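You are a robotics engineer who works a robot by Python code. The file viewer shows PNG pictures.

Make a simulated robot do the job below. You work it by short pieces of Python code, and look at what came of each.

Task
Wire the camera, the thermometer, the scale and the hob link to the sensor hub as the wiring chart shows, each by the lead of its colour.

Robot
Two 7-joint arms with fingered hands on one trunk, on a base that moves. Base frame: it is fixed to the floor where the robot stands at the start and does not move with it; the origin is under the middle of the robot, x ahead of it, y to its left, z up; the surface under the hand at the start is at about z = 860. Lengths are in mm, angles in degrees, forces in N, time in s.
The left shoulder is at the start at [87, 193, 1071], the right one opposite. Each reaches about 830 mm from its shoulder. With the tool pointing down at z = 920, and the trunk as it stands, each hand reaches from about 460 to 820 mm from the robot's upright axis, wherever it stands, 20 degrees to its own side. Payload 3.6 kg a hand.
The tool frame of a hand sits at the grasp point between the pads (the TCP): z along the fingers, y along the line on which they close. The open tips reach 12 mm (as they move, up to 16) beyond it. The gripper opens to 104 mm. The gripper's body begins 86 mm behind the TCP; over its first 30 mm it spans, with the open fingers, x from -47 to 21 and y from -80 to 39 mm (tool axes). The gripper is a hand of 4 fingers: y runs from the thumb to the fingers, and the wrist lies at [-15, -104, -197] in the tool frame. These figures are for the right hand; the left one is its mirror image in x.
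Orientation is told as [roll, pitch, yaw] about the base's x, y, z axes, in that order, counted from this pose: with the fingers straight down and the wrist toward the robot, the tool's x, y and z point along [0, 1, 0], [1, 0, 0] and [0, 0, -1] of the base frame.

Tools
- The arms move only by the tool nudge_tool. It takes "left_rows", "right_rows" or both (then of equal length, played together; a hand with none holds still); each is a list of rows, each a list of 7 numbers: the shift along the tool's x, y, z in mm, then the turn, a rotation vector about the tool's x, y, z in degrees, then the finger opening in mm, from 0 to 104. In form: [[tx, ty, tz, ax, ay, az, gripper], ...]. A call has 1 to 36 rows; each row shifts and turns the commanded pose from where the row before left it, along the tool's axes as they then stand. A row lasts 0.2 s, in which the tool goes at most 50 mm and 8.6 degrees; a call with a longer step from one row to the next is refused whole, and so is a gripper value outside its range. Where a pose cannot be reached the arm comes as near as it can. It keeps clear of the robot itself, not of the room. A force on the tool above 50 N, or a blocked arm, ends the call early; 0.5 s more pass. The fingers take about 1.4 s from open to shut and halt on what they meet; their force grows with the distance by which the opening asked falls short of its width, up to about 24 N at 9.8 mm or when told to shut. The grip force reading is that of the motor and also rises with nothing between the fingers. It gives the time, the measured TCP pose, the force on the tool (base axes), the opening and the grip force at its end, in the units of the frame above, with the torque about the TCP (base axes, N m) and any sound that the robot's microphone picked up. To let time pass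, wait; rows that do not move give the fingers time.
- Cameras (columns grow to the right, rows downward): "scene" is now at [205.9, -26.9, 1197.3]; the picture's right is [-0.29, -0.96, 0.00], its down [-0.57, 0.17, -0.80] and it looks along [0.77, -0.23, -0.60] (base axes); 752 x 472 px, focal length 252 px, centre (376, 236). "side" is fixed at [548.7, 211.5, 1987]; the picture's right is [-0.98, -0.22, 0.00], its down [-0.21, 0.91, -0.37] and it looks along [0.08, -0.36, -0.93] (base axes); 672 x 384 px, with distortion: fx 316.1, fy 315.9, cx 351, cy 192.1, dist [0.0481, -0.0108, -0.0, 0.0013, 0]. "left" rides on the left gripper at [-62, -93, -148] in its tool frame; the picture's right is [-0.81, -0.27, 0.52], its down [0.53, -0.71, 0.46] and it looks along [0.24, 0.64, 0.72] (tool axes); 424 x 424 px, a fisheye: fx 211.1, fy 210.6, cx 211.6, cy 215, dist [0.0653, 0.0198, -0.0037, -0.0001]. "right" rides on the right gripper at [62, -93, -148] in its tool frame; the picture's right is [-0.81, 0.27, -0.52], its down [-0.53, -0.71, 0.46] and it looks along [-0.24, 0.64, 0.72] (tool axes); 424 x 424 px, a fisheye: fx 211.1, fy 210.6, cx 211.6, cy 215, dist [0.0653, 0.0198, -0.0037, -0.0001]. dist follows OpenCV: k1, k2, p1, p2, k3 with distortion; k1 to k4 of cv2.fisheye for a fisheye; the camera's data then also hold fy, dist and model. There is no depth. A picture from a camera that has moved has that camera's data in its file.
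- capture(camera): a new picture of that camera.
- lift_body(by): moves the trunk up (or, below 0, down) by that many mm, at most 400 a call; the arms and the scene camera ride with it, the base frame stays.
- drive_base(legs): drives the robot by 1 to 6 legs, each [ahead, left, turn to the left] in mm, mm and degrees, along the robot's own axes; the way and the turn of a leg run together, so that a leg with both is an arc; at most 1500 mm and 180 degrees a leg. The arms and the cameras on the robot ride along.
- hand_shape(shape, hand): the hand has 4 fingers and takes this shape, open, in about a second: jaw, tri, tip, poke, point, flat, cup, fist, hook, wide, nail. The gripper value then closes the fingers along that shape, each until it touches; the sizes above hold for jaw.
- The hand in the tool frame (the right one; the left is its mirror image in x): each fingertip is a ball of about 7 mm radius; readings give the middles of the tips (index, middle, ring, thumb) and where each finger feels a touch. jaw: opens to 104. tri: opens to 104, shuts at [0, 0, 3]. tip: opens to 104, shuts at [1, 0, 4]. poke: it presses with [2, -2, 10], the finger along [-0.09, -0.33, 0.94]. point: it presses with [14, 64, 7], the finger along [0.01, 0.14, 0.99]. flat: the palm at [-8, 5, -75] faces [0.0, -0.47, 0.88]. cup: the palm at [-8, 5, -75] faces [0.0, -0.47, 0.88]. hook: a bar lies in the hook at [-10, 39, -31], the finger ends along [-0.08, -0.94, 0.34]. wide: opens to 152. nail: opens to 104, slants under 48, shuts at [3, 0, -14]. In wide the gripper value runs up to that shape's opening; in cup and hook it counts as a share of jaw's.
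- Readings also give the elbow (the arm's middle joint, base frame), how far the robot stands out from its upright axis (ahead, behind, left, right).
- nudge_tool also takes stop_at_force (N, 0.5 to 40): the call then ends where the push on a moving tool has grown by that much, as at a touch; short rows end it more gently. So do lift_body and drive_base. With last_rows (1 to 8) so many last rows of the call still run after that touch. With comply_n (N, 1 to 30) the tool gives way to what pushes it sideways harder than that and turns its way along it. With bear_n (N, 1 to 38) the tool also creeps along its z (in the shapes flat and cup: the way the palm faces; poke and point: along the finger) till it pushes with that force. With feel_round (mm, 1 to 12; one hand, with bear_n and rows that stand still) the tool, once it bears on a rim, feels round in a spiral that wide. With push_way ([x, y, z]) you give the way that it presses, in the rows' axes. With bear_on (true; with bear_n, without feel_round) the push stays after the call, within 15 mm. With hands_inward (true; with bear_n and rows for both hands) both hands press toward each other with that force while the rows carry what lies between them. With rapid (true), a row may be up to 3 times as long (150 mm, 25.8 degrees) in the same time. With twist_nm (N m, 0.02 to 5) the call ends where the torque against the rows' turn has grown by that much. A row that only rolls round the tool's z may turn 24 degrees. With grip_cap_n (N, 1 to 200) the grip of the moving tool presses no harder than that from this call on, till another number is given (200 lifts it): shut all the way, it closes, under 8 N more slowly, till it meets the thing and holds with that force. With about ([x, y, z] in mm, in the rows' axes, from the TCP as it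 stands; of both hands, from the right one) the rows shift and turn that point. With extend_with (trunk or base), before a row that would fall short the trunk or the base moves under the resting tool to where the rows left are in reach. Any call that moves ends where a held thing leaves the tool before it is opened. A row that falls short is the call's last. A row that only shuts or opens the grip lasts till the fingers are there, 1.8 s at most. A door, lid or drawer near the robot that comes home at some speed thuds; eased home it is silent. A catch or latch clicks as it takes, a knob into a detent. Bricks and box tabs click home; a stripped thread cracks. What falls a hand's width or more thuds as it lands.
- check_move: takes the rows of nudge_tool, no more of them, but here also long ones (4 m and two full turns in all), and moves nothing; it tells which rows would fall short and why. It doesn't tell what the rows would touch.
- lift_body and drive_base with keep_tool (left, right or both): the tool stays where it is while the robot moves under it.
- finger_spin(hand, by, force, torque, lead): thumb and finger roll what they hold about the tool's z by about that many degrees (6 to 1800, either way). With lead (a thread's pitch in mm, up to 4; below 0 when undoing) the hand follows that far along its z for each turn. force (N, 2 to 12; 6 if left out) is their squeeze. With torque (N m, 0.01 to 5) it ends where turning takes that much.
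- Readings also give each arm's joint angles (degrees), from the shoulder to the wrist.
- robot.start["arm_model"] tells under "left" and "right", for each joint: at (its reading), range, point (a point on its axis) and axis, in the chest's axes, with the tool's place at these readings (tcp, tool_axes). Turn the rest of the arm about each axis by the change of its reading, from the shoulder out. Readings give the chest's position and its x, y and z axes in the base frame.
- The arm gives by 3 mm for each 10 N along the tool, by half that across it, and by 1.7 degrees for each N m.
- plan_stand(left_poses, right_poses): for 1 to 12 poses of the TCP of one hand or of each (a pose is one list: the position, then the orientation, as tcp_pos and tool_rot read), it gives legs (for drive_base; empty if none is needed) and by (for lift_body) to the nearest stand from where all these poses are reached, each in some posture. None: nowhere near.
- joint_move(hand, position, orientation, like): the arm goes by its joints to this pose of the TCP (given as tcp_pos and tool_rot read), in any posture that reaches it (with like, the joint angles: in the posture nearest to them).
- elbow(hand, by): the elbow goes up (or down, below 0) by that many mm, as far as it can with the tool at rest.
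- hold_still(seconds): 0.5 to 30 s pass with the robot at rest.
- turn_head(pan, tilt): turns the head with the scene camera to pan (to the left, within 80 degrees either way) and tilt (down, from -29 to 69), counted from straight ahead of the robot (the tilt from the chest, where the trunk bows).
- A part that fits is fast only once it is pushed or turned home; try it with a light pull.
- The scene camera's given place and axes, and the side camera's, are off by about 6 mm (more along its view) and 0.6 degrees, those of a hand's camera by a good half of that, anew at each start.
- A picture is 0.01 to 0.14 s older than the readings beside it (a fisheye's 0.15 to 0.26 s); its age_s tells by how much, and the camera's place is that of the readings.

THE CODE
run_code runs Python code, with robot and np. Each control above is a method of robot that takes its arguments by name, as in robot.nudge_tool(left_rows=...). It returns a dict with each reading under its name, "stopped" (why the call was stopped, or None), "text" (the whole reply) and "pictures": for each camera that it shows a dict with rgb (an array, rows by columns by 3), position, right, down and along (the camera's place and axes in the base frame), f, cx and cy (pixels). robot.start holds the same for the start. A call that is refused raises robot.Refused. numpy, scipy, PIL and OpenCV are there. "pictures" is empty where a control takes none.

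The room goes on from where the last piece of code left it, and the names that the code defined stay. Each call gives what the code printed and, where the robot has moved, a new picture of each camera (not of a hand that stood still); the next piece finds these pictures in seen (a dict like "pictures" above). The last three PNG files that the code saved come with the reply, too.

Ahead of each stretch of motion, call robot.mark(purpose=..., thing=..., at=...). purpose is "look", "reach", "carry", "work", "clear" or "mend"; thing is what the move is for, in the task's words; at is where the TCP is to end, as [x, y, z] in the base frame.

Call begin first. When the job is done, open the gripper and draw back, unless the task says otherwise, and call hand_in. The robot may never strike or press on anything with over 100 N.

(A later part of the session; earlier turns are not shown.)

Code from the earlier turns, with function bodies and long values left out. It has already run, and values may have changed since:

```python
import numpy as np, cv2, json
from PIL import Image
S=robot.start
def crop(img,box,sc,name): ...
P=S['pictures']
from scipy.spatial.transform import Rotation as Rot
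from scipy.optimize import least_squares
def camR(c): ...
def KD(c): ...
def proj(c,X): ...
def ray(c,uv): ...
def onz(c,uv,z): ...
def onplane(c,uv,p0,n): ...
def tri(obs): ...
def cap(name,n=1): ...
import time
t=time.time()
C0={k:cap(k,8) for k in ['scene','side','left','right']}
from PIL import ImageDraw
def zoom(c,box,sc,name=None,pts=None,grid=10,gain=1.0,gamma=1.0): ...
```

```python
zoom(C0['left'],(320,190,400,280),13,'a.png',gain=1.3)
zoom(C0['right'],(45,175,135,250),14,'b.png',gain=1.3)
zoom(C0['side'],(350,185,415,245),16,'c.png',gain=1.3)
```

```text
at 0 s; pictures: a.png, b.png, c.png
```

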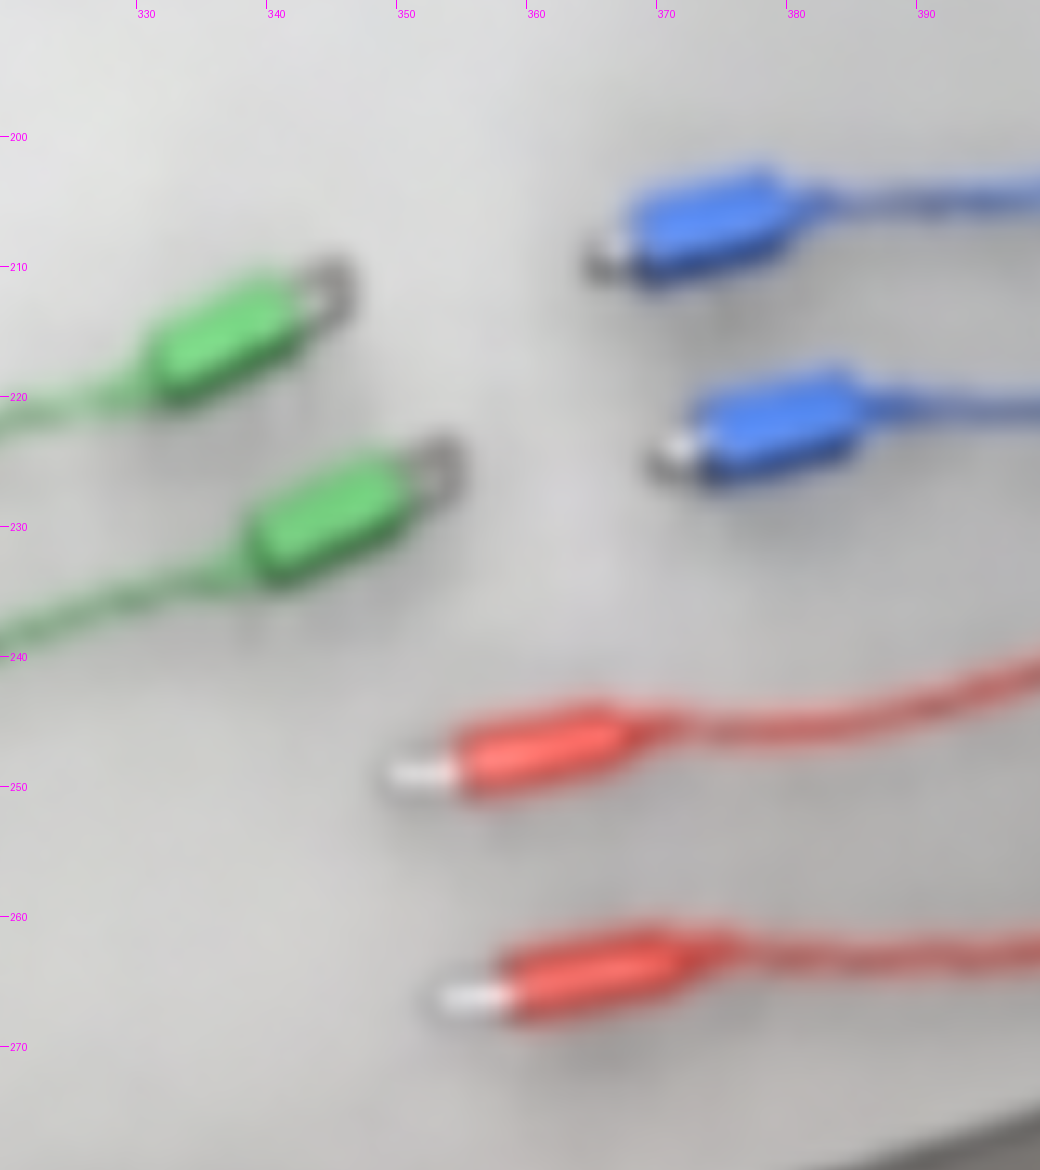

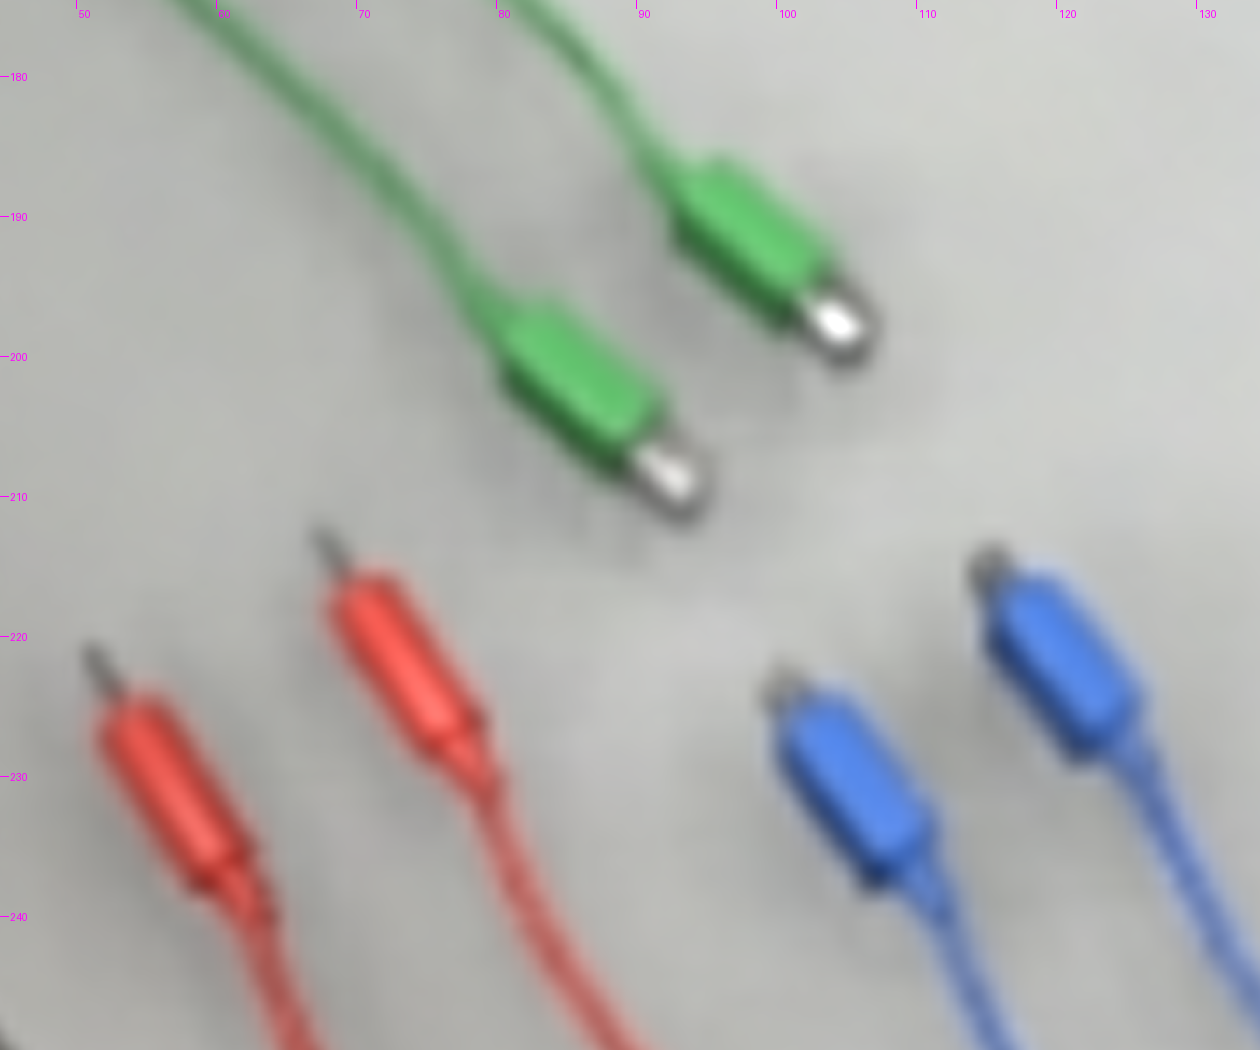

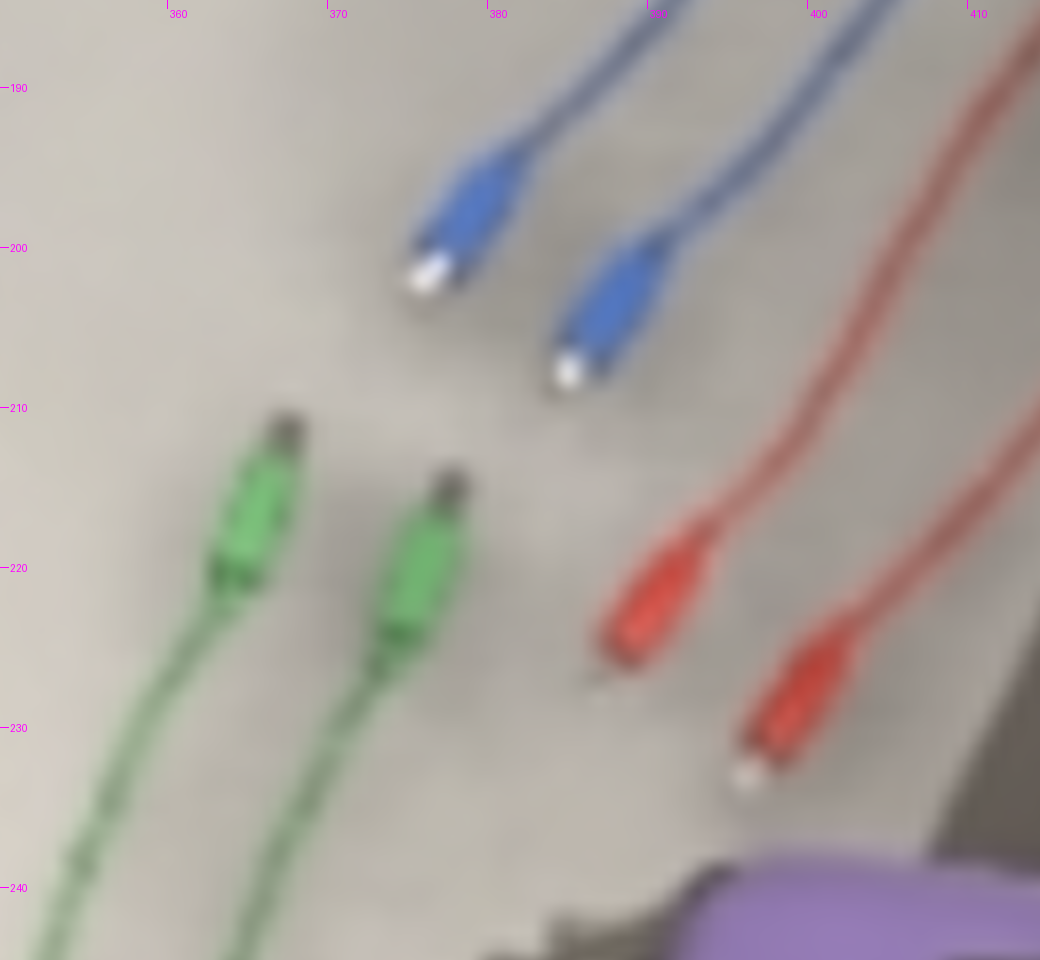

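```python
def Z(box,sc): return lambda X,Y:(box[0]+(X+0.5)/sc-0.5,box[1]+(Y+0.5)/sc-0.5)
def blob(c,uv,r=3.5,it=3):
    g=np.asarray(c['rgb'],float).mean(2); u,v=uv
    for i in range(it):
        R=int(r+3); xs=np.arange(int(round(u))-R,int(round(u))+R+1); ys=np.arange(int(round(v))-R,int(round(v))+R+1)
        xs=xs[(xs>=0)&(xs<g.shape[1])]; ys=ys[(ys>=0)&(ys<g.shape[0])]
        X,Y=np.meshgrid(xs,ys); p=g[Y,X]; d=np.hypot(X-u,Y-v)
        ring=(d>r)&(d<r+1.5)
        A=np.c_[np.ones(ring.sum()),X[ring]-u,Y[ring]-v]; k=np.linalg.lstsq(A,p[ring],rcond=None)[0]
        bg=k[0]+k[1]*(X-u)+k[2]*(Y-v)
        w=np.clip(bg-p,0,None)*(d<=r); w=np.clip(w-0.25*w.max(),0,None)
        u,v=(w*X).sum()/w.sum(),(w*Y).sum()/w.sum()
    return (u,v)
O={}
def add(cam,z,d,bl=None):
    for k,p in d.items():
        uv=z(*p)
        if bl: uv=blob(C0[cam],uv,bl if k not in('sB','sC','sD','sCAM','sHOB') else bl+1)
        O.setdefault(k,{})[cam]=uv
z=Z((210,150),8)
add('scene',z,dict(sCAM=(221,283),sHEAT=(697,282),sA=(1127,280),sB=(1280,280),sC=(1434,280)),2.5)
add('scene',z,dict(hubTLF=(1035,175),hubTLB=(1064,60),heatTLF=(528,178),heatTRF=(832,177),heatTLB=(617,63),heatTRB=(882,62),camTLF=(38,180),camTRF=(342,179),hubBLF=(1055,372),heatBRF=(853,372),heatBLF=(582,373),camBRF=(395,374)))
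z=Z((395,150),8)
add('scene',z,dict(sD=(106,278),sE=(260,278),sF=(412,277),sSCALE=(838,276),sHOB=(1305,275)),2.5)
add('scene',z,dict(hubTRF=(516,173),hubTRB=(431,58),hobTLF=(1198,173),hobTRF=(1501,171),hobTLB=(1042,58),scaleTLF=(720,175),scaleBLF=(675,365),hobBLF=(1128,365)))
z=Z((200,0),4)
add('scene',z,dict(b1=(451,426),b2=(769,426),g1=(811,426),g2=(1128,425),r1=(570,326),r2=(687,326),y1=(858,326),y2=(1019,325),probe=(364,469),ant=(1482,524)))
z=Z((160,50),6)
add('left',z,dict(sCAM=(231,799),sHEAT=(478,691),sA=(733,583),sB=(829,545),sC=(926,507),sD=(1022,469),sE=(1119,433),sF=(1214,398),sSCALE=(1467,307)),2.5)
add('left',z,dict(hubTLF=(660,555),hubTLB=(614,436),hubTRF=(1263,315),hubTRB=(1154,212),heatTLF=(366,682),heatTRF=(533,608),heatTLB=(352,557),heatTRB=(503,484),camTRF=(266,727),scaleTLF=(1385,266),b1=(364,275),b2=(756,83),g1=(808,60),r1=(460,101),r2=(606,27),probe=(322,413),hobTLB=(1516,91)))
z=Z((80,40),7)
add('right',z,dict(sCAM=(147,269),sHEAT=(337,451),sA=(541,648),sB=(620,726),sC=(702,807),sD=(787,891),sE=(874,977),sF=(960,1066)),2.5)
add('right',z,dict(hubTLF=(531,545),hubTLB=(686,497),heatTLF=(299,326),heatTRF=(429,450),heatTRB=(591,409),camTLF=(111,156),camTRF=(218,259),b1=(755,167),b2=(1103,469),g1=(1151,515),r1=(958,167),r2=(1088,280),probe=(546,141),heatBRF=(385,565),hubBLF=(478,655)))
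z=Z((190,50),6)
add('side',z,dict(hubTLF=(592,903),hubTLB=(442,825),hubTRF=(860,508),hubTRB=(722,435),heatTLF=(431,1145),heatTRF=(528,998),heatTLB=(273,1055),heatTRB=(375,914),camTLF=(256,1404),camTRF=(362,1246),hobTLF=(1029,254),hobTRF=(1094,154),hobTLB=(893,192),b1=(212,806),b2=(459,490),g1=(487,453),g2=(696,180),r1=(275,624),r2=(368,509),y1=(490,352),y2=(598,212),ant=(982,34),hubBLF=(612,942),hobBLF=(1026,320),scaleBLF=(918,484)))
# plug body centroids by colour
def colmask(c,col):
    a=np.asarray(c['rgb'],float); R,G,B=a[...,0],a[...,1],a[...,2]; s=a.sum(2)+30
    return {'r':(R-np.maximum(G,B))/s,'g':(G-np.maximum(R,B))/s,'b':(B-np.maximum(R,G))/s,'y':(np.minimum(R,G)-B)/s}[col]
add('scene',Z((360,240),14),dict(G1=(246,216),G2=(295,413),B1=(905,255),B2=(927,460),R1=(485,716),R2=(472,987)))
add('left',Z((320,190),13),dict(G1=(224,341),G2=(328,519),B1=(711,229),B2=(779,429),R1=(540,750),R2=(592,974)))
add('right',Z((45,175),14),dict(G1=(752,245),G2=(582,390),B1=(1062,667),B2=(856,788),R1=(405,665),R2=(176,790)))
add('side',Z((350,185),16),dict(G1=(255,520),G2=(420,578),B1=(470,218),B2=(608,312),R1=(650,607),R2=(795,703)))
for k,v in O.items():
    if len(v)>1:
        X,e=tri([(C0[c],uv) for c,uv in v.items()]); print(k,X,list(v),np.round(np.array(e).ravel(),1))
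```

```text
sCAM [935.62 142.96 891.21] ['scene', 'left', 'right'] [ 3.8  0.8 -1.4  1.4  0.1 -1.2]
sHEAT [888.93 -12.75 892.01] ['scene', 'left', 'right'] [ 2.6  0.3 -1.2  1.4  0.3 -1. ]
sA [ 845.79 -153.52  893.87] ['scene', 'left', 'right'] [ 1.9 -0.1 -0.9  1.6  0.6 -0.9]
sB [ 830.75 -204.    894.17] ['scene', 'left', 'right'] [ 1.6 -0.2 -0.8  1.6  0.6 -0.8]
sC [ 814.86 -254.17  895.  ] ['scene', 'left', 'right'] [ 1.3 -0.3 -0.6  1.7  0.8 -0.7]
hubTLF [ 854.66 -126.15  930.  ] ['scene', 'left', 'right', 'side'] [ 1.8  0.6 -1.4  1.7 -0.  -1.2  0.1 -1. ]
hubTLB [ 957.27 -155.41  931.72] ['scene', 'left', 'right', 'side'] [ 1.4  0.6 -1.   1.7 -0.2 -1.2  0.1 -1.4]
heatTLF [901.25  34.31 930.06] ['scene', 'left', 'right', 'side'] [ 3.   0.5 -1.3  1.8 -0.5 -1.2 -0.3 -0.9]
heatTRF [873.83 -60.49 929.92] ['scene', 'left', 'right', 'side'] [ 1.8  0.5 -1.   1.7  0.1 -1.2 -0.1 -0.8]
heatTLB [1002.89    5.26  934.71] ['scene', 'left', 'side'] [ 1.7 -0.4 -1.5  1.6  0.  -0.8]
heatTRB [976.78 -90.3  932.22] ['scene', 'left', 'right', 'side'] [ 1.7  0.2 -1.   1.9  0.1 -1.  -0.  -1. ]
camTLF [945.17 191.27 929.54] ['scene', 'right', 'side'] [ 2.9  1.1 -1.1 -1.4 -0.5  0.2]
camTRF [920.22  95.31 928.38] ['scene', 'left', 'right', 'side'] [ 2.7  1.  -1.1  2.1  0.  -1.6 -0.3 -1.2]
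hubBLF [ 856.01 -123.71  857.35] ['scene', 'right', 'side'] [ 0.5  0.  -0.7 -0.2 -0.3 -0.3]
heatBRF [888.54 -54.84 849.48] ['scene', 'right'] [ 0.6  0.7  0.  -0.8]
sD [ 799.37 -304.06  895.86] ['scene', 'left', 'right'] [ 1.  -0.4 -0.5  1.6  0.8 -0.7]
sE [ 784.31 -354.3   896.1 ] ['scene', 'left', 'right'] [ 0.8 -0.6 -0.5  1.7  0.9 -0.5]
sF [ 768.71 -403.65  896.78] ['scene', 'left', 'right'] [ 0.5 -0.6 -0.2  1.8  1.  -0.5]
sSCALE [ 741.23 -560.95  886.87] ['scene', 'left'] [ 0.6 -0.2 -0.5  0.3]
hubTRF [ 762.61 -428.65  934.03] ['scene', 'left', 'side'] [-0.8 -0.7 -1.2  2.2  0.8 -1.9]
hubTRB [ 864.08 -457.37  937.11] ['scene', 'left', 'side'] [ 0.2 -0.8 -1.   1.9  0.5 -1.2]
hobTLF [ 698.02 -648.1   929.77] ['scene', 'side'] [-2.   0.5  0.8 -0.8]
hobTRF [ 669.97 -744.09  929.49] ['scene', 'side'] [-3.3  0.6  1.3 -1.1]
hobTLB [ 800.3  -677.28  935.38] ['scene', 'left', 'side'] [-1.  -0.6 -0.7  1.7  0.9 -1.4]
scaleTLF [ 762.52 -518.22  921.94] ['scene', 'left'] [ 1.  -0.4 -0.8  0.5]
scaleBLF [ 743.36 -496.63  858.35] ['scene', 'side'] [-1.3  0.4  0.5 -0.7]
hobBLF [ 697.71 -650.65  857.23] ['scene', 'side'] [-2.4  0.5  1.  -1. ]
b1 [1027.5   -92.28 1062.36] ['scene', 'left', 'right', 'side'] [ 1.8  0.8 -0.9  1.7  0.1 -1.4  0.  -1.1]
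b2 [ 961.29 -307.42 1063.58] ['scene', 'left', 'right', 'side'] [ 0.5  0.4 -0.7  1.7  0.4 -1.   0.4 -1.1]
g1 [ 953.67 -335.61 1063.21] ['scene', 'left', 'right', 'side'] [ 0.1  0.5 -0.5  1.7  0.4 -1.1  0.5 -1.3]
g2 [ 888.79 -549.06 1063.23] ['scene', 'side'] [-1.6  0.7  0.8 -1. ]
r1 [1001.21 -176.8  1123.25] ['scene', 'left', 'right', 'side'] [ 1.1  1.2 -1.   1.6  0.1 -1.4  0.4 -1.4]
r2 [ 977.29 -252.34 1123.47] ['scene', 'left', 'right', 'side'] [ 0.9  1.1 -0.9  1.7  0.4 -1.5  0.5 -1.3]
y1 [ 944.46 -358.88 1124.98] ['scene', 'side'] [-1.   0.5  0.4 -0.7]
y2 [ 914.01 -463.61 1125.04] ['scene', 'side'] [-1.3  0.6  0.6 -0.9]
probe [ 940.08  -29.48 1053.94] ['scene', 'left', 'right'] [ 2.8  1.1 -1.   1.6  0.5 -1.7]
ant [ 753.33 -749.59 1012.87] ['scene', 'side'] [-2.7  0.8  1.2 -1. ]
G1 [ 575.23 -145.62  864.01] ['scene', 'left', 'right', 'side'] [ 1.6 -1.  -1.8  2.6  0.2 -0.1 -0.1 -0.9]
G2 [ 535.45 -140.31  863.61] ['scene', 'left', 'right', 'side'] [ 1.7 -1.2 -1.9  2.7  0.2  0.1 -0.2 -0.9]
B1 [ 539.97 -230.56  864.94] ['scene', 'left', 'right', 'side'] [ 0.5 -1.2 -1.7  2.5  0.4  0.2  0.1 -1. ]
B2 [ 503.42 -215.38  863.64] ['scene', 'left', 'right', 'side'] [ 0.1 -1.4 -1.9  2.5  0.5  0.6  0.2 -1.1]
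R1 [ 481.6  -146.73  859.68] ['scene', 'left', 'right', 'side'] [ 1.2 -1.4 -2.3  2.5  0.4  0.5 -0.  -0.9]
R2 [ 445.18 -131.61  858.79] ['scene', 'left', 'right', 'side'] [ 1.3 -1.9 -2.5  2.5  0.4  0.9 -0.  -0.8]
at 0 s; pictures: none, as the robot has not moved
```

```python
def corr(c,d):
    # d: 3 shift (camera axes, mm), 3 rot (deg)
    R=camR(c); R2=Rot.from_rotvec(np.radians(d[3:6])).as_matrix().T@R
    o=dict(c); o['position']=np.array(c['position'],float)+R.T@d[:3]; o['right'],o['down'],o['along']=R2
    return o
cams=['scene','side','left','right']
SIG={'scene':[4,4,6,.4,.4,.4],'side':[4,4,6,.4,.4,.4],'left':[2.2,2.2,3.3,.25,.25,.25],'right':[2.2,2.2,3.3,.25,.25,.25]}
names=[k for k,v in O.items() if len(v)>1]
X0=np.array([tri([(C0[c],uv) for c,uv in O[k].items()])[0] for k in names])
def res(p):
    D=p[:24].reshape(4,6); X=p[24:-5].reshape(-1,3); zs,zt,zb,th,dd=p[-5:]
    r=[(D[i]/SIG[c]) for i,c in enumerate(cams)]
    cc={c:corr(C0[c],D[i]) for i,c in enumerate(cams)}
    n=np.array([np.cos(np.radians(th)),np.sin(np.radians(th)),0])
    for c in cams:
        idx=[j for j,k in enumerate(names) if c in O[k]]
        e=proj(cc[c],X[idx])-np.array([O[names[j]][c] for j in idx])
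        s=np.array([0.15 if (names[j][0]=='s' and names[j][1].isupper()) else 0.4 for j in idx])
        r.append((e/s[:,None]).ravel())
    for j,k in enumerate(names):
        if k[0]=='s' and k[1].isupper(): r.append([(X[j,2]-zs)/0.2,(X[j]@n-dd)/0.3])
        elif k[-3] =='T' if len(k)>3 else False:
            r.append([(X[j,2]-zt)/0.5])
            if k[-1]=='F': r.append([(X[j]@n-dd)/0.7])
        elif len(k)>3 and k[-3]=='B':
            r.append([(X[j,2]-zb)/0.7,(X[j]@n-dd)/0.7])
    r.append([(zb-860)/3])
    return np.concatenate([np.ravel(a) for a in r])
p0=np.r_[np.zeros(24),X0.ravel(),893,930,860,-17,850]
sol=least_squares(res,p0,loss='soft_l1')
D=sol.x[:24].reshape(4,6); print(D, sol.x[-5:], np.sqrt(np.mean(sol.fun**2)))
DC={c:D[i] for i,c in enumerate(cams)}
XP={k:x for k,x in zip(names,sol.x[24:-5].reshape(-1,3))}
th=np.radians(sol.x[-2]); N=np.array([np.cos(th),np.sin(th),0]); L=np.array([-N[1],N[0],0]); UP=np.array([0,0,1.])
TT=np.array([N,L,UP])
for k in names: print(k,XP[k],TT@XP[k])
```

```text
[[ 2.37 -0.85 15.01  0.1   0.08 -0.06]
 [-0.82 -0.31  0.85  0.15  0.18  0.1 ]
 [-0.58  3.53  2.34 -0.16 -0.19  0.28]
 [ 1.48 -0.05 -2.3   0.07 -0.17  0.06]] [893.88 931.04 860.43 -16.42 851.52] 0.4923908148482577
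sCAM [928.97 140.08 893.91] [851.52 396.89 893.91]
sHEAT [883.69 -13.35 893.83] [851.44 236.92 893.83]
sA [ 842.8  -152.36  893.88] [851.5   92.02 893.88]
sB [ 828.09 -202.37  893.87] [851.53  39.9  893.87]
sC [ 813.32 -252.36  893.86] [851.48 -12.23 893.86]
hubTLF [ 850.66 -126.38  931.01] [851.71 119.16 931.01]
hubTLB [ 954.76 -155.9   931.1 ] [959.9  120.27 931.1 ]
heatTLF [897.41  32.61 931.03] [851.62 284.88 931.03]
heatTRF [869.73 -61.48 930.99] [851.65 186.81 930.99]
heatTLB [1002.06    2.69  931.08] [960.46 285.76 931.08]
heatTRB [974.5  -91.2  931.16] [960.55 187.91 931.16]
camTLF [942.29 185.69 930.99] [851.4  444.4  930.99]
camTRF [915.11  92.56 930.86] [851.65 347.39 930.86]
hubBLF [ 850.78 -126.43  860.51] [851.83 119.15 860.51]
heatBRF [870.36 -59.47 860.48] [851.69 188.91 860.48]
sD [ 798.68 -302.17  893.9 ] [851.52 -64.14 893.9 ]
sE [ 783.94 -352.23  893.89] [ 851.53 -116.33  893.89]
sF [ 769.26 -401.85  893.87] [ 851.46 -168.08  893.87]
sSCALE [ 728.15 -541.55  893.89] [ 851.51 -313.7   893.89]
hubTRF [ 761.46 -428.86  931.09] [ 851.62 -196.19  931.09]
hubTRB [ 865.64 -459.64  931.2 ] [ 960.24 -196.27  931.2 ]
hobTLF [ 697.33 -646.31  930.97] [ 851.55 -422.9   930.97]
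hobTRF [ 669.02 -742.45  931.01] [ 851.57 -523.13  931.01]
hobTLB [ 800.5  -677.69  931.06] [ 959.38 -423.85  931.06]
scaleTLF [ 742.33 -493.98  931.06] [ 851.67 -264.06  931.06]
scaleBLF [ 741.56 -496.22  860.47] [ 851.57 -266.43  860.47]
hobBLF [ 696.47 -648.94  860.3 ] [ 851.47 -425.67  860.3 ]
b1 [1025.72  -93.47 1060.48] [1010.32  200.21 1060.48]
b2 [ 960.78 -308.   1060.83] [1008.66  -23.93 1060.83]
g1 [ 953.27 -336.18 1060.43] [1009.41  -53.09 1060.43]
g2 [ 888.91 -551.9  1060.45] [1008.64 -278.2  1060.45]
r1 [1000.54 -177.92 1120.46] [1010.03  112.08 1120.46]
r2 [ 976.96 -253.23 1120.59] [1008.7    33.18 1120.59]
y1 [ 945.21 -363.37 1120.29] [1009.37  -81.44 1120.29]
y2 [ 914.73 -467.44 1120.93] [1009.55 -189.88 1120.93]
probe [ 938.12  -29.8  1052.08] [ 908.3   236.53 1052.08]
ant [ 753.87 -750.65 1011.65] [ 935.28 -507.01 1011.65]
G1 [ 572.57 -144.8   867.94] [590.15  22.91 867.94]
G2 [ 533.13 -139.37  868.13] [550.78  16.97 868.13]
B1 [ 538.   -228.58  868.27] [580.66 -67.22 868.27]
B2 [ 501.3  -213.35  868.3 ] [541.15 -62.99 868.3 ]
R1 [ 479.38 -145.48  866.03] [500.96  -4.08 866.03]
R2 [ 443.36 -130.5   866.23] [462.17   0.11 866.23]
at 0 s; pictures: none, as the robot has not moved
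```

```python
def CC(c,name): return corr(c,DC[name])
def W(t): return TT.T@np.array(t,float)   # table -> base
def Tb(x): return TT@np.array(x,float)
def ortho(c,n0,n1,l0,l1,z,sc,name=None,gain=1.3,grid=50,pts=None):
    ns=n1-(np.arange(int((n1-n0)*sc))+0.5)/sc; ls=l1-(np.arange(int((l1-l0)*sc))+0.5)/sc
    LL,NN=np.meshgrid(ls,ns); X=np.c_[NN.ravel(),LL.ravel(),np.full(NN.size,z)]@TT
    uv=proj(c,X).astype(np.float32).reshape(NN.shape+(2,))
    o=cv2.remap(np.asarray(c['rgb'],np.float32),uv[...,0],uv[...,1],cv2.INTER_CUBIC)
    im=Image.fromarray(np.clip(o*gain,0,255).astype(np.uint8)); d=ImageDraw.Draw(im)
    f=lambda n,l:((l1-l)*sc-0.5,(n1-n)*sc-0.5)
    for n in range(int(n0//grid+1)*grid,int(n1),grid):
        _,Y=f(n,0); d.line([(0,Y),(8,Y)],fill=(255,0,255)); d.text((10,Y-5),str(n),fill=(255,0,255))
        for l in range(int(l0//grid+1)*grid,int(l1),grid):
            X_,Y=f(n,l); d.ellipse([X_-1,Y-1,X_+1,Y+1],fill=(255,0,255))
    for l in range(int(l0//grid+1)*grid,int(l1),grid):
        X_,_=f(0,l); d.line([(X_,0),(X_,8)],fill=(255,0,255)); d.text((X_+2,8),str(l),fill=(255,0,255))
    if pts is not None:
        for p in pts:
            X_,Y=f(p[0],p[1]); d.line([(X_-5,Y),(X_+5,Y)],fill=(0,255,255)); d.line([(X_,Y-5),(X_,Y+5)],fill=(0,255,255))
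    if name: im.save(name)
    return im
sc0=CC(C0['scene'],'scene')
ortho(sc0,380,900,-560,560,863,1.4,'a.png')
ortho(sc0,470,640,130,520,864,4,'b.png',grid=20)
ortho(CC(C0['right'],'right'),470,640,130,520,864,4,'c.png',grid=20)
print(Tb(onplane(sc0,O['sHOB']['scene'],N*851.5,N)))
```

```text
[ 851.5  -473.85  893.74]
at 0 s; pictures: a.png, b.png, c.png
```

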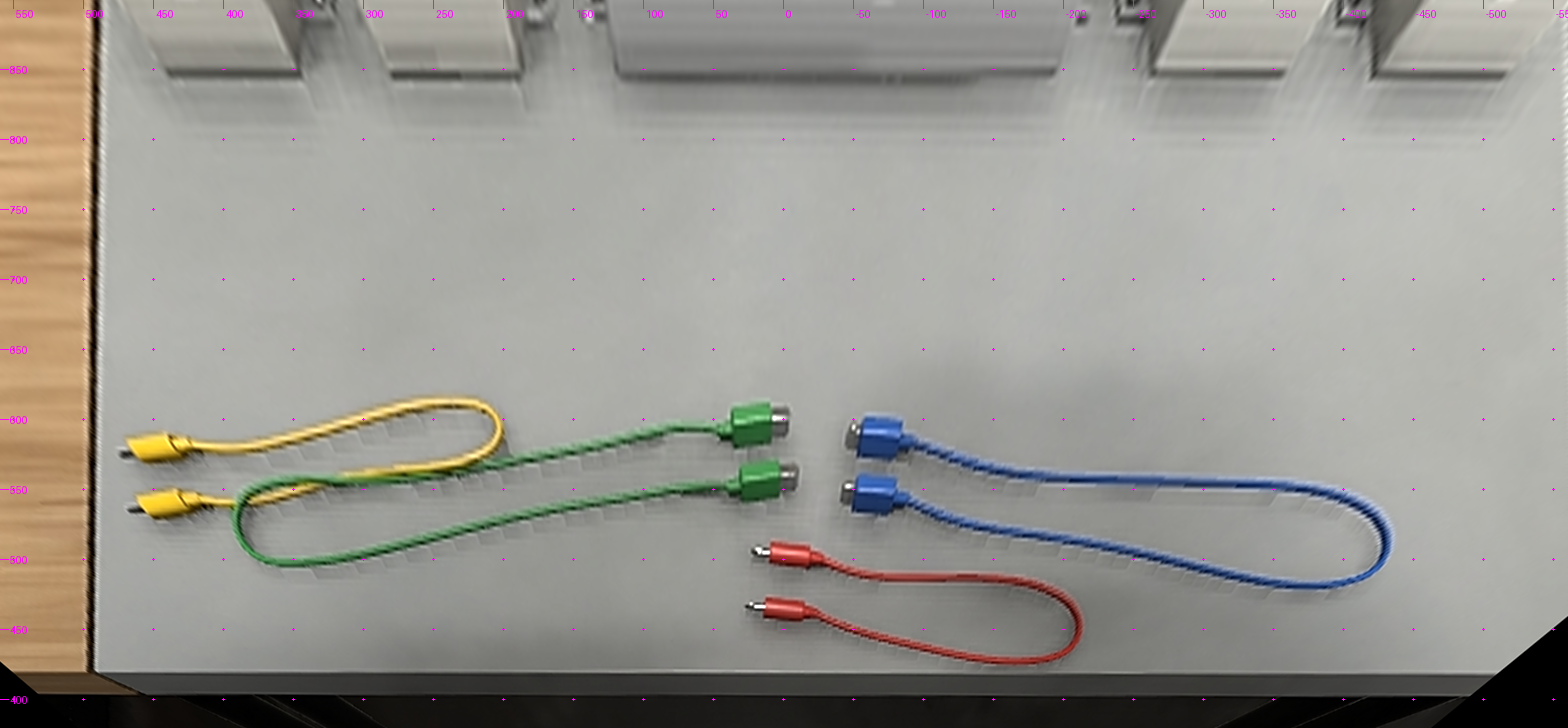

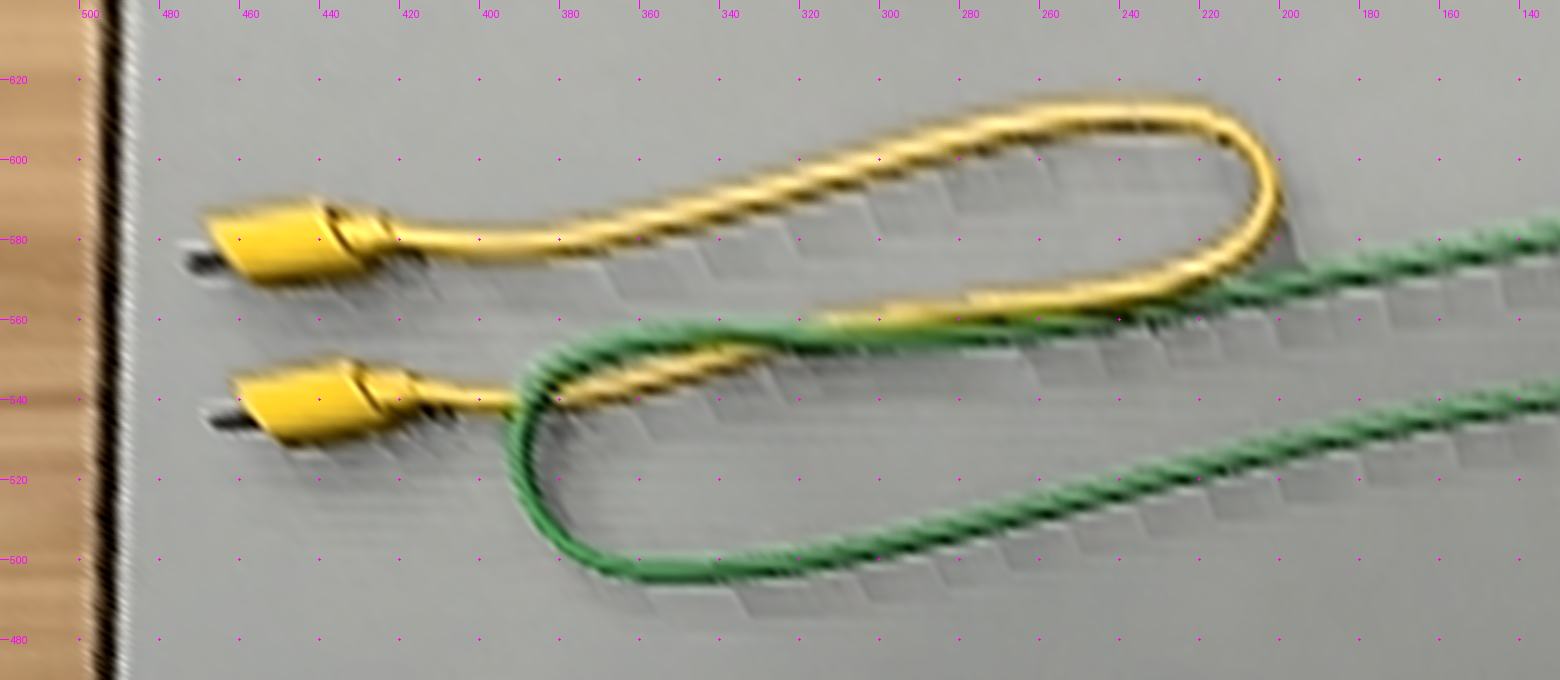

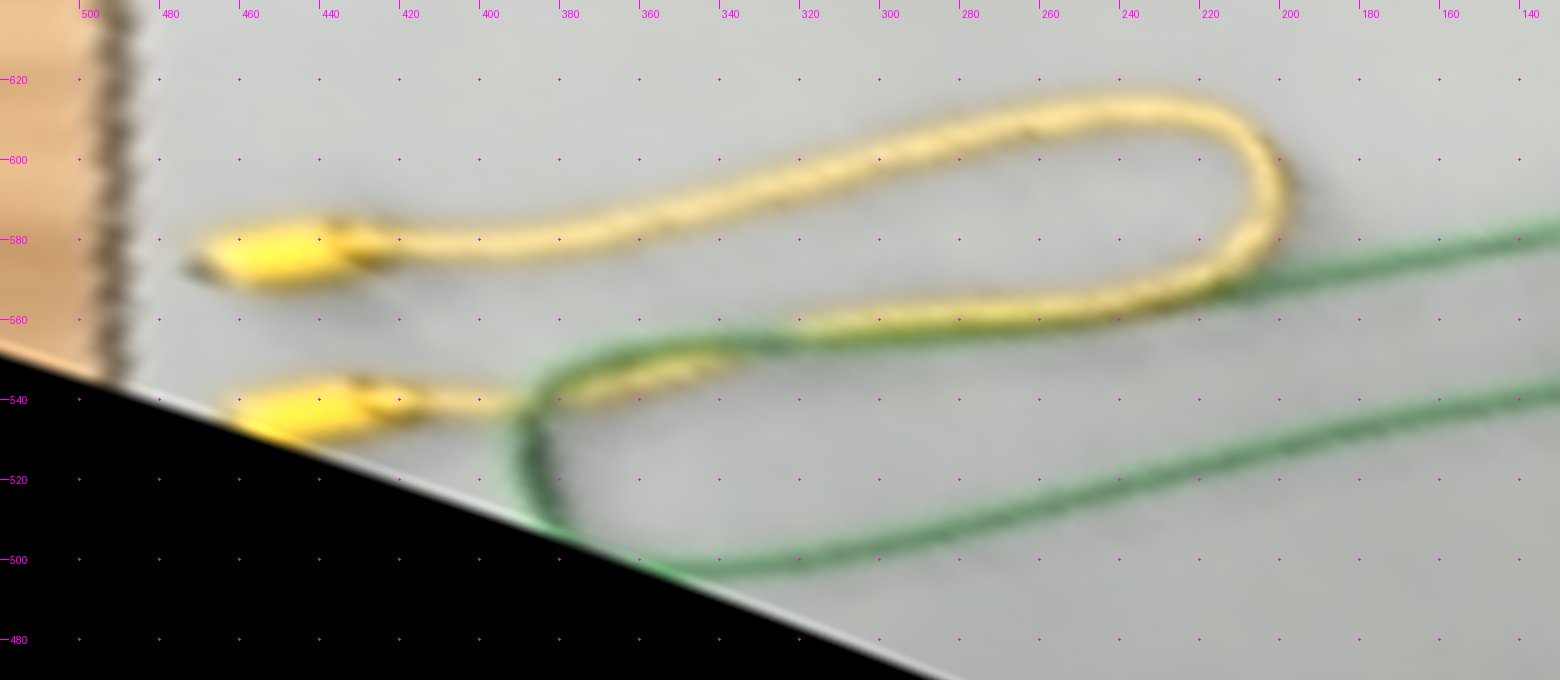

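```python
def profile(c,ctr,ax,half=9,rng=22):
    # view perpendicular profile: plane through axis, facing the camera
    v=ctr-c['position']; v-=ax*(v@ax); v/=np.linalg.norm(v); u=np.cross(ax,v); 
    if u@N<0:u=-u
    s=np.linspace(-rng,rng,177); a=np.linspace(-half,half,19)
    X=ctr+s[:,None,None]*u+a[None,:,None]*ax
    uv=proj(c,X.reshape(-1,3)).astype(np.float32).reshape(len(s),len(a),2)
    o=cv2.remap(np.asarray(c['rgb'],np.float32),uv[...,0],uv[...,1],cv2.INTER_CUBIC).mean(1)
    return s,o,np.degrees(np.arcsin(-v[2]))
import matplotlib; matplotlib.use('Agg'); import matplotlib.pyplot as plt
fig,axs=plt.subplots(4,6,figsize=(20,12))
hd={'G1':-5,'G2':-5,'B1':5,'B2':5,'R1':5,'R2':5}
for j,k in enumerate(['G1','G2','B1','B2','R1','R2']):
    ax=np.cos(np.radians(hd[k]))*L+np.sin(np.radians(hd[k]))*N
    for i,cn in enumerate(cams):
        s,o,e=profile(CC(C0[cn],cn),XP[k],ax)
        for q,cl in enumerate('rgb'): axs[i,j].plot(s,o[:,q],cl)
        axs[i,j].set_title(f'{k} {cn} el {e:.0f}'); axs[i,j].grid()
plt.tight_layout(); plt.savefig('a.png',dpi=80)
```

```text
Traceback (most recent call last):
  File "code8", line 11, in <module>
    import matplotlib; matplotlib.use('Agg'); import matplotlib.pyplot as plt
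    ^^^^^^^^^^^^^^^^^
ModuleNotFoundError: No module named 'matplotlib'
at 0 s; pictures: none, as the robot has not moved
```

```python
hd={'G1':-5,'G2':-5,'B1':5,'B2':5,'R1':5,'R2':5}
for j,k in enumerate(['G1','G2','B1','B2','R1','R2']):
    ax=np.cos(np.radians(hd[k]))*L+np.sin(np.radians(hd[k]))*N
    out=[]
    for i,cn in enumerate(cams):
        s,o,e=profile(CC(C0[cn],cn),XP[k],ax,half=6)
        ch={'G':2,'B':0,'R':2}[k[0]]
        p=o[:,ch]; bg=np.r_[p[:16],p[-16:]].mean(); 
        lo=np.percentile(p[np.abs(s)<5],50); thr=(bg+lo)/2
        idx=np.where((p<thr)&(np.abs(s)<15))[0]
        out.append((cn,round(e),s[idx[-1]]-s[idx[0]]))
    print(k,out)
zoom(C0['left'],(30,140,290,340),5,'a.png',gain=1.6,gamma=0.7)
zoom(C0['side'],(365,80,520,300),6,'b.png',gain=1.3,gamma=0.8)
zoom(C0['scene'],(540,0,752,130),6,'c.png',gain=1.6,gamma=0.7)
```

```text
G1 [('scene', 41, np.float64(16.75)), ('side', 85, np.float64(16.5)), ('left', 65, np.float64(19.0)), ('right', 63, np.float64(18.5))]
G2 [('scene', 44, np.float64(9.75)), ('side', 87, np.float64(18.5)), ('left', 69, np.float64(18.0)), ('right', 67, np.float64(17.5))]
B1 [('scene', 41, np.float64(17.75)), ('side', 82, np.float64(14.75)), ('left', 64, np.float64(17.5)), ('right', 67, np.float64(17.0))]
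B2 [('scene', 44, np.float64(14.5)), ('side', 84, np.float64(15.25)), ('left', 68, np.float64(16.5)), ('right', 71, np.float64(16.5))]
R1 [('scene', 49, np.float64(12.25)), ('side', 87, np.float64(14.0)), ('left', 72, np.float64(14.0)), ('right', 77, np.float64(12.75))]
R2 [('scene', 53, np.float64(12.5)), ('side', 89, np.float64(13.75)), ('left', 77, np.float64(14.0)), ('right', 82, np.float64(13.0))]
at 0 s; pictures: a.png, b.png, c.png
```

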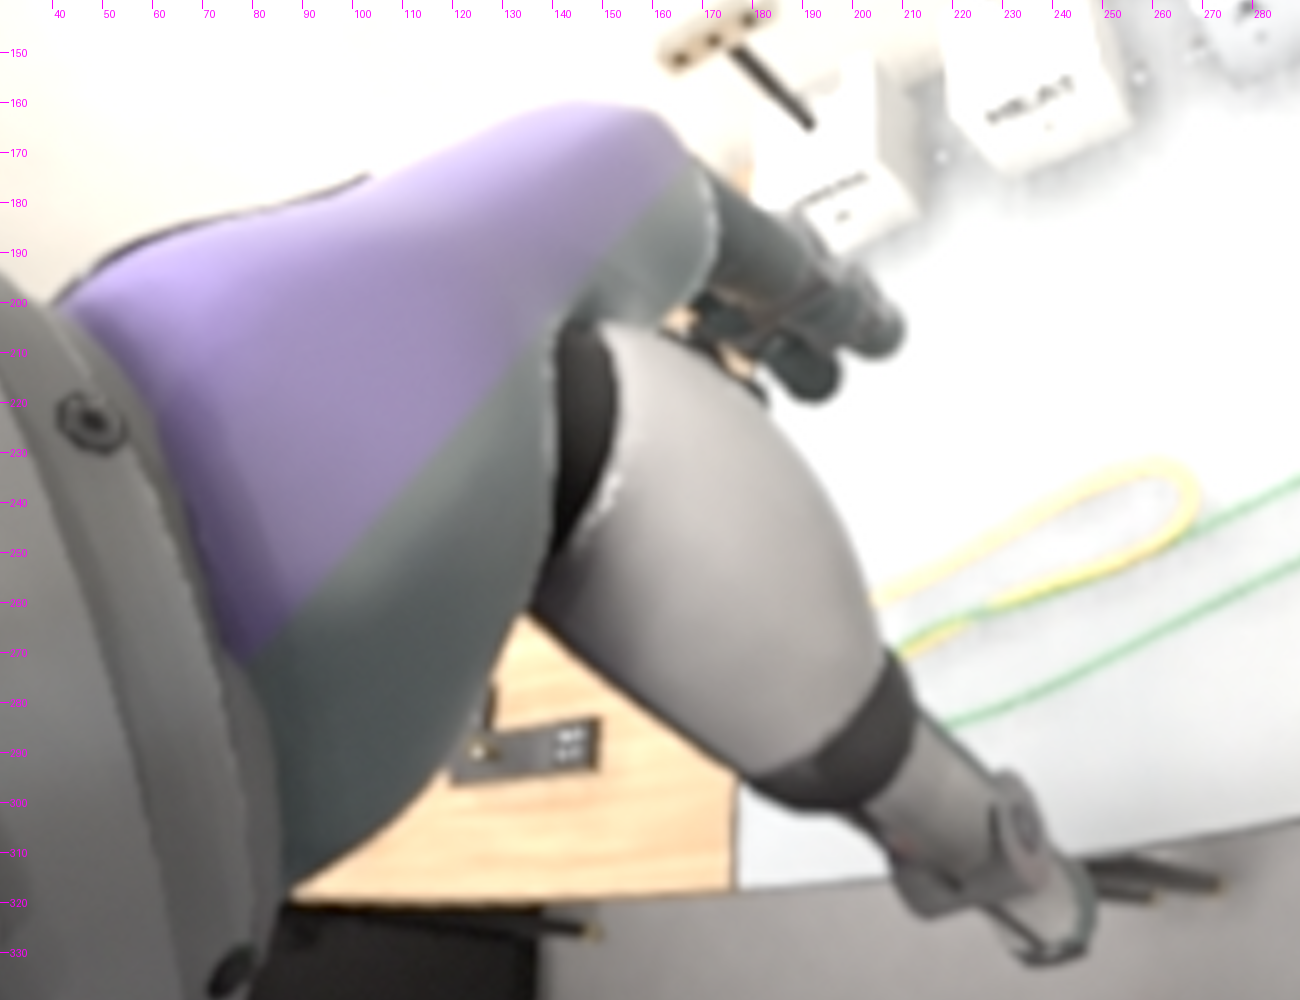

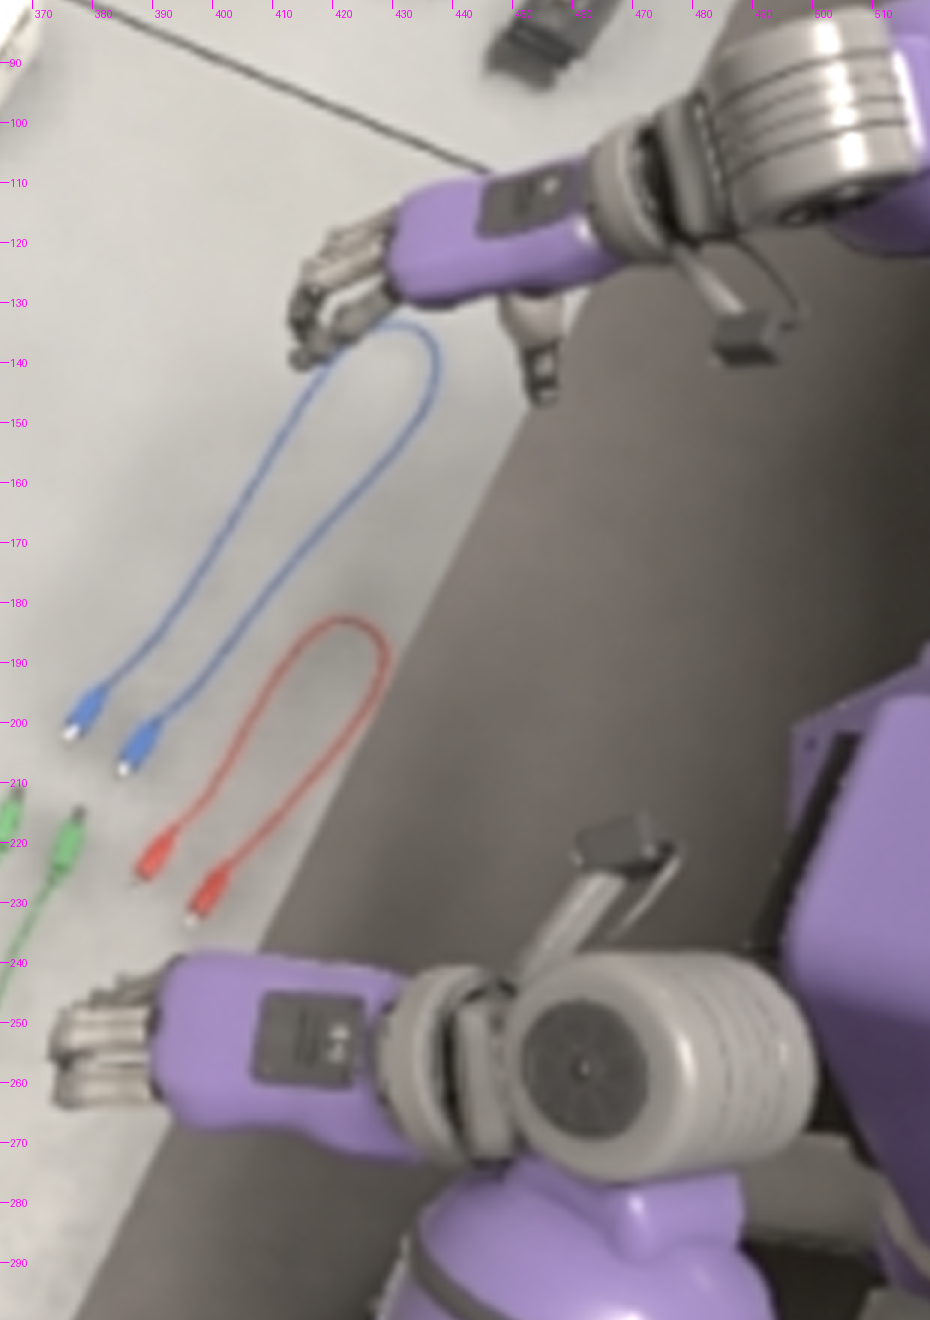

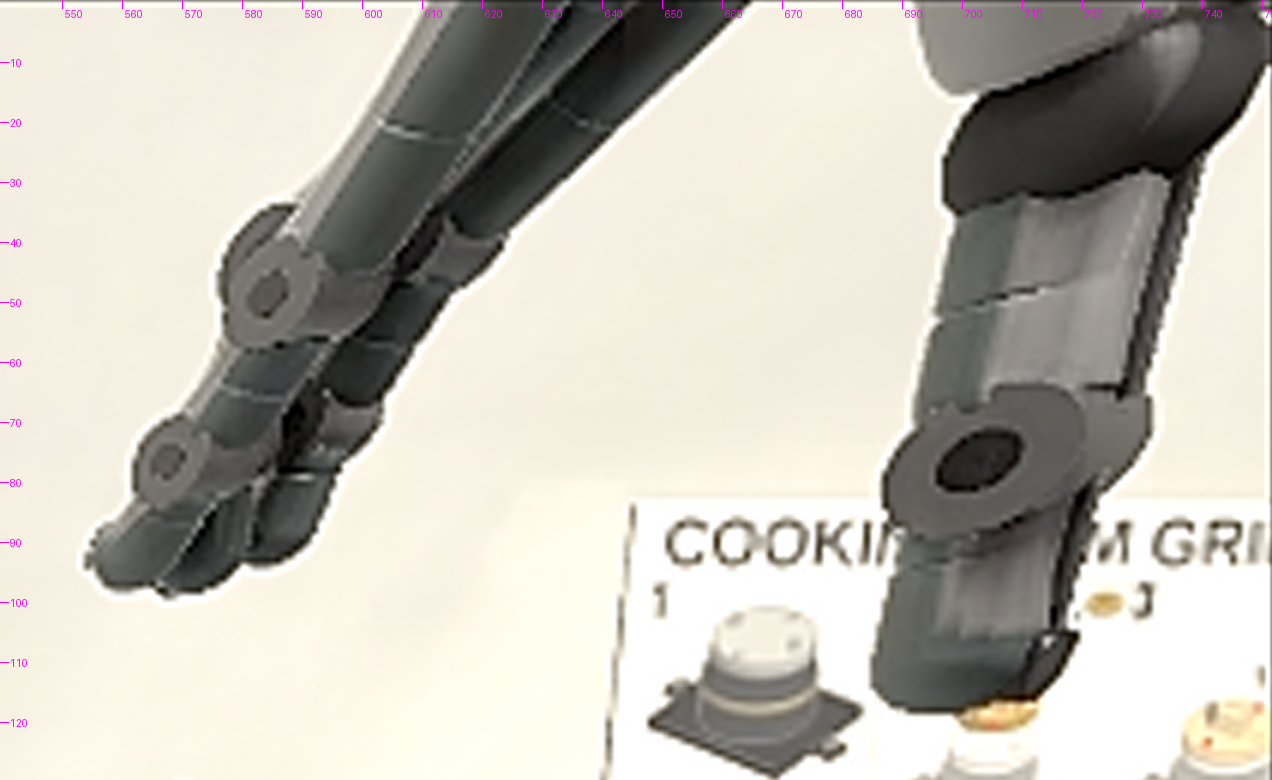

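```python
AM=S['arm_model']
R0=np.array([[0,1,0],[1,0,0],[0,0,-1.]]).T   # columns = tool axes
def rot2R(rpy): return Rot.from_euler('xyz',rpy,degrees=True).as_matrix()@R0
def R2rot(R): return Rot.from_matrix(R@R0.T).as_euler('xyz',degrees=True)
def fk(h,q):
    m=AM[h]; R=np.eye(3); t=np.zeros(3); pts=[]; axs=[]
    for i in range(7):
        a=np.array(m['axis'][i]); a=a/np.linalg.norm(a); p=np.array(m['point'][i])
        pts.append(R@p+t); axs.append(R@a)
        Ri=Rot.from_rotvec(a*np.radians(q[i]-m['at'][i])).as_matrix()
        t=t+R@(p-Ri@p); R=R@Ri
    return R@np.array(m['tcp'])+t, R@np.array(m['tool_axes']).T, np.array(pts), np.array(axs)
def ik(h,p,R,q0,it=80,w=200.):
    m=AM[h]; lo,hi=np.array(m['range']).T; lo=lo+2; hi=hi-2; q=np.clip(np.array(q0,float),lo,hi)
    for k in range(it):
        pp,RR,pts,axs=fk(h,q)
        e=np.r_[p-pp,w*Rot.from_matrix(R@RR.T).as_rotvec()]
        if np.linalg.norm(e)<0.3: break
        J=np.vstack([np.cross(axs,pp-pts).T,w*axs.T])
        free=np.ones(7,bool)
        for _ in range(3):
            Jf=J*free; dq=Jf.T@np.linalg.solve(Jf@Jf.T+100*np.eye(6),e)
            bad=((q<=lo+1e-6)&(dq<0))|((q>=hi-1e-6)&(dq>0))
            if not bad.any(): break
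            free&=~bad
        dq=np.degrees(dq); dq*=min(1,15/max(1e-9,np.abs(dq).max()))
        q=np.clip(q+dq,lo,hi)
    return q,np.linalg.norm(e)
CH0=np.array(S['chest axes']).T; CP0=np.array(S['chest position'])
def gripR(d,sgn,alpha=0):
    # d: plug direction (horizontal unit), sgn=+1 if the plug points to tool +x; alpha lean of the fingers toward the plug tip
    a=np.radians(alpha); z=np.sin(a)*d-np.cos(a)*UP; x=sgn*(np.cos(a)*d+np.sin(a)*UP); return np.array([x,np.cross(z,x),z]).T
rng=np.random.default_rng(0)
def best(h,prel,R,n=12):
    p=CH0.T@(np.array(prel,float)-CP0); Rc=CH0.T@R; lo,hi=np.array(AM[h]['range']).T; b=None
    for i in range(n):
        q,e=ik(h,p,Rc,AM[h]['at'] if i==0 else rng.uniform(lo,hi)*0.8,it=50)
        if e<1:
            mg=np.minimum(q-lo,hi-q).min()
            if b is None or mg>b[0]: b=(mg,q,CH0@fk(h,q)[2][3]+CP0)
    return b
ex=np.array([1.,0,0]); ey=np.array([0,1.,0])
t=time.time()
for nm,sg,al in [('index',1,0),('index',1,15),('ring',-1,0)]:
    print('right',nm,al)
    for x in [450,550,650,750]:
        print(x,[ (None if (b:=best('right',[x,y,897],gripR(ex,sg,al),6)) is None else int(b[0])) for y in [200,50,-100,-250,-400]])
print('pick')
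for x in [300,380,460,550]:
    print(x,[ (None if (b:=best('right',[x,y,870],gripR(ey,1,0),6)) is None else int(b[0])) for y in [200,50,-100,-250,-400]])
print(time.time()-t)
```

```text
right index 0
450 [None, 2, None, 2, 18]
550 [None, 2, 2, 2, 5]
650 [None, None, None, 5, 11]
750 [None, None, None, None, None]
right index 15
450 [None, None, 4, 2, 15]
550 [None, 2, 3, 2, 14]
650 [None, None, None, 3, 15]
750 [None, None, None, 19, None]
right ring 0
450 [22, 6, 21, 20, 15]
550 [2, 44, 17, 16, 16]
650 [None, None, 11, 18, None]
750 [None, None, None, None, None]
pick
300 [None, 2, None, None, None]
380 [None, None, None, None, 10]
460 [2, None, 8, 7, 23]
550 [2, 8, 27, 27, 41]
7.125145435333252
at 0 s; pictures: none, as the robot has not moved
```

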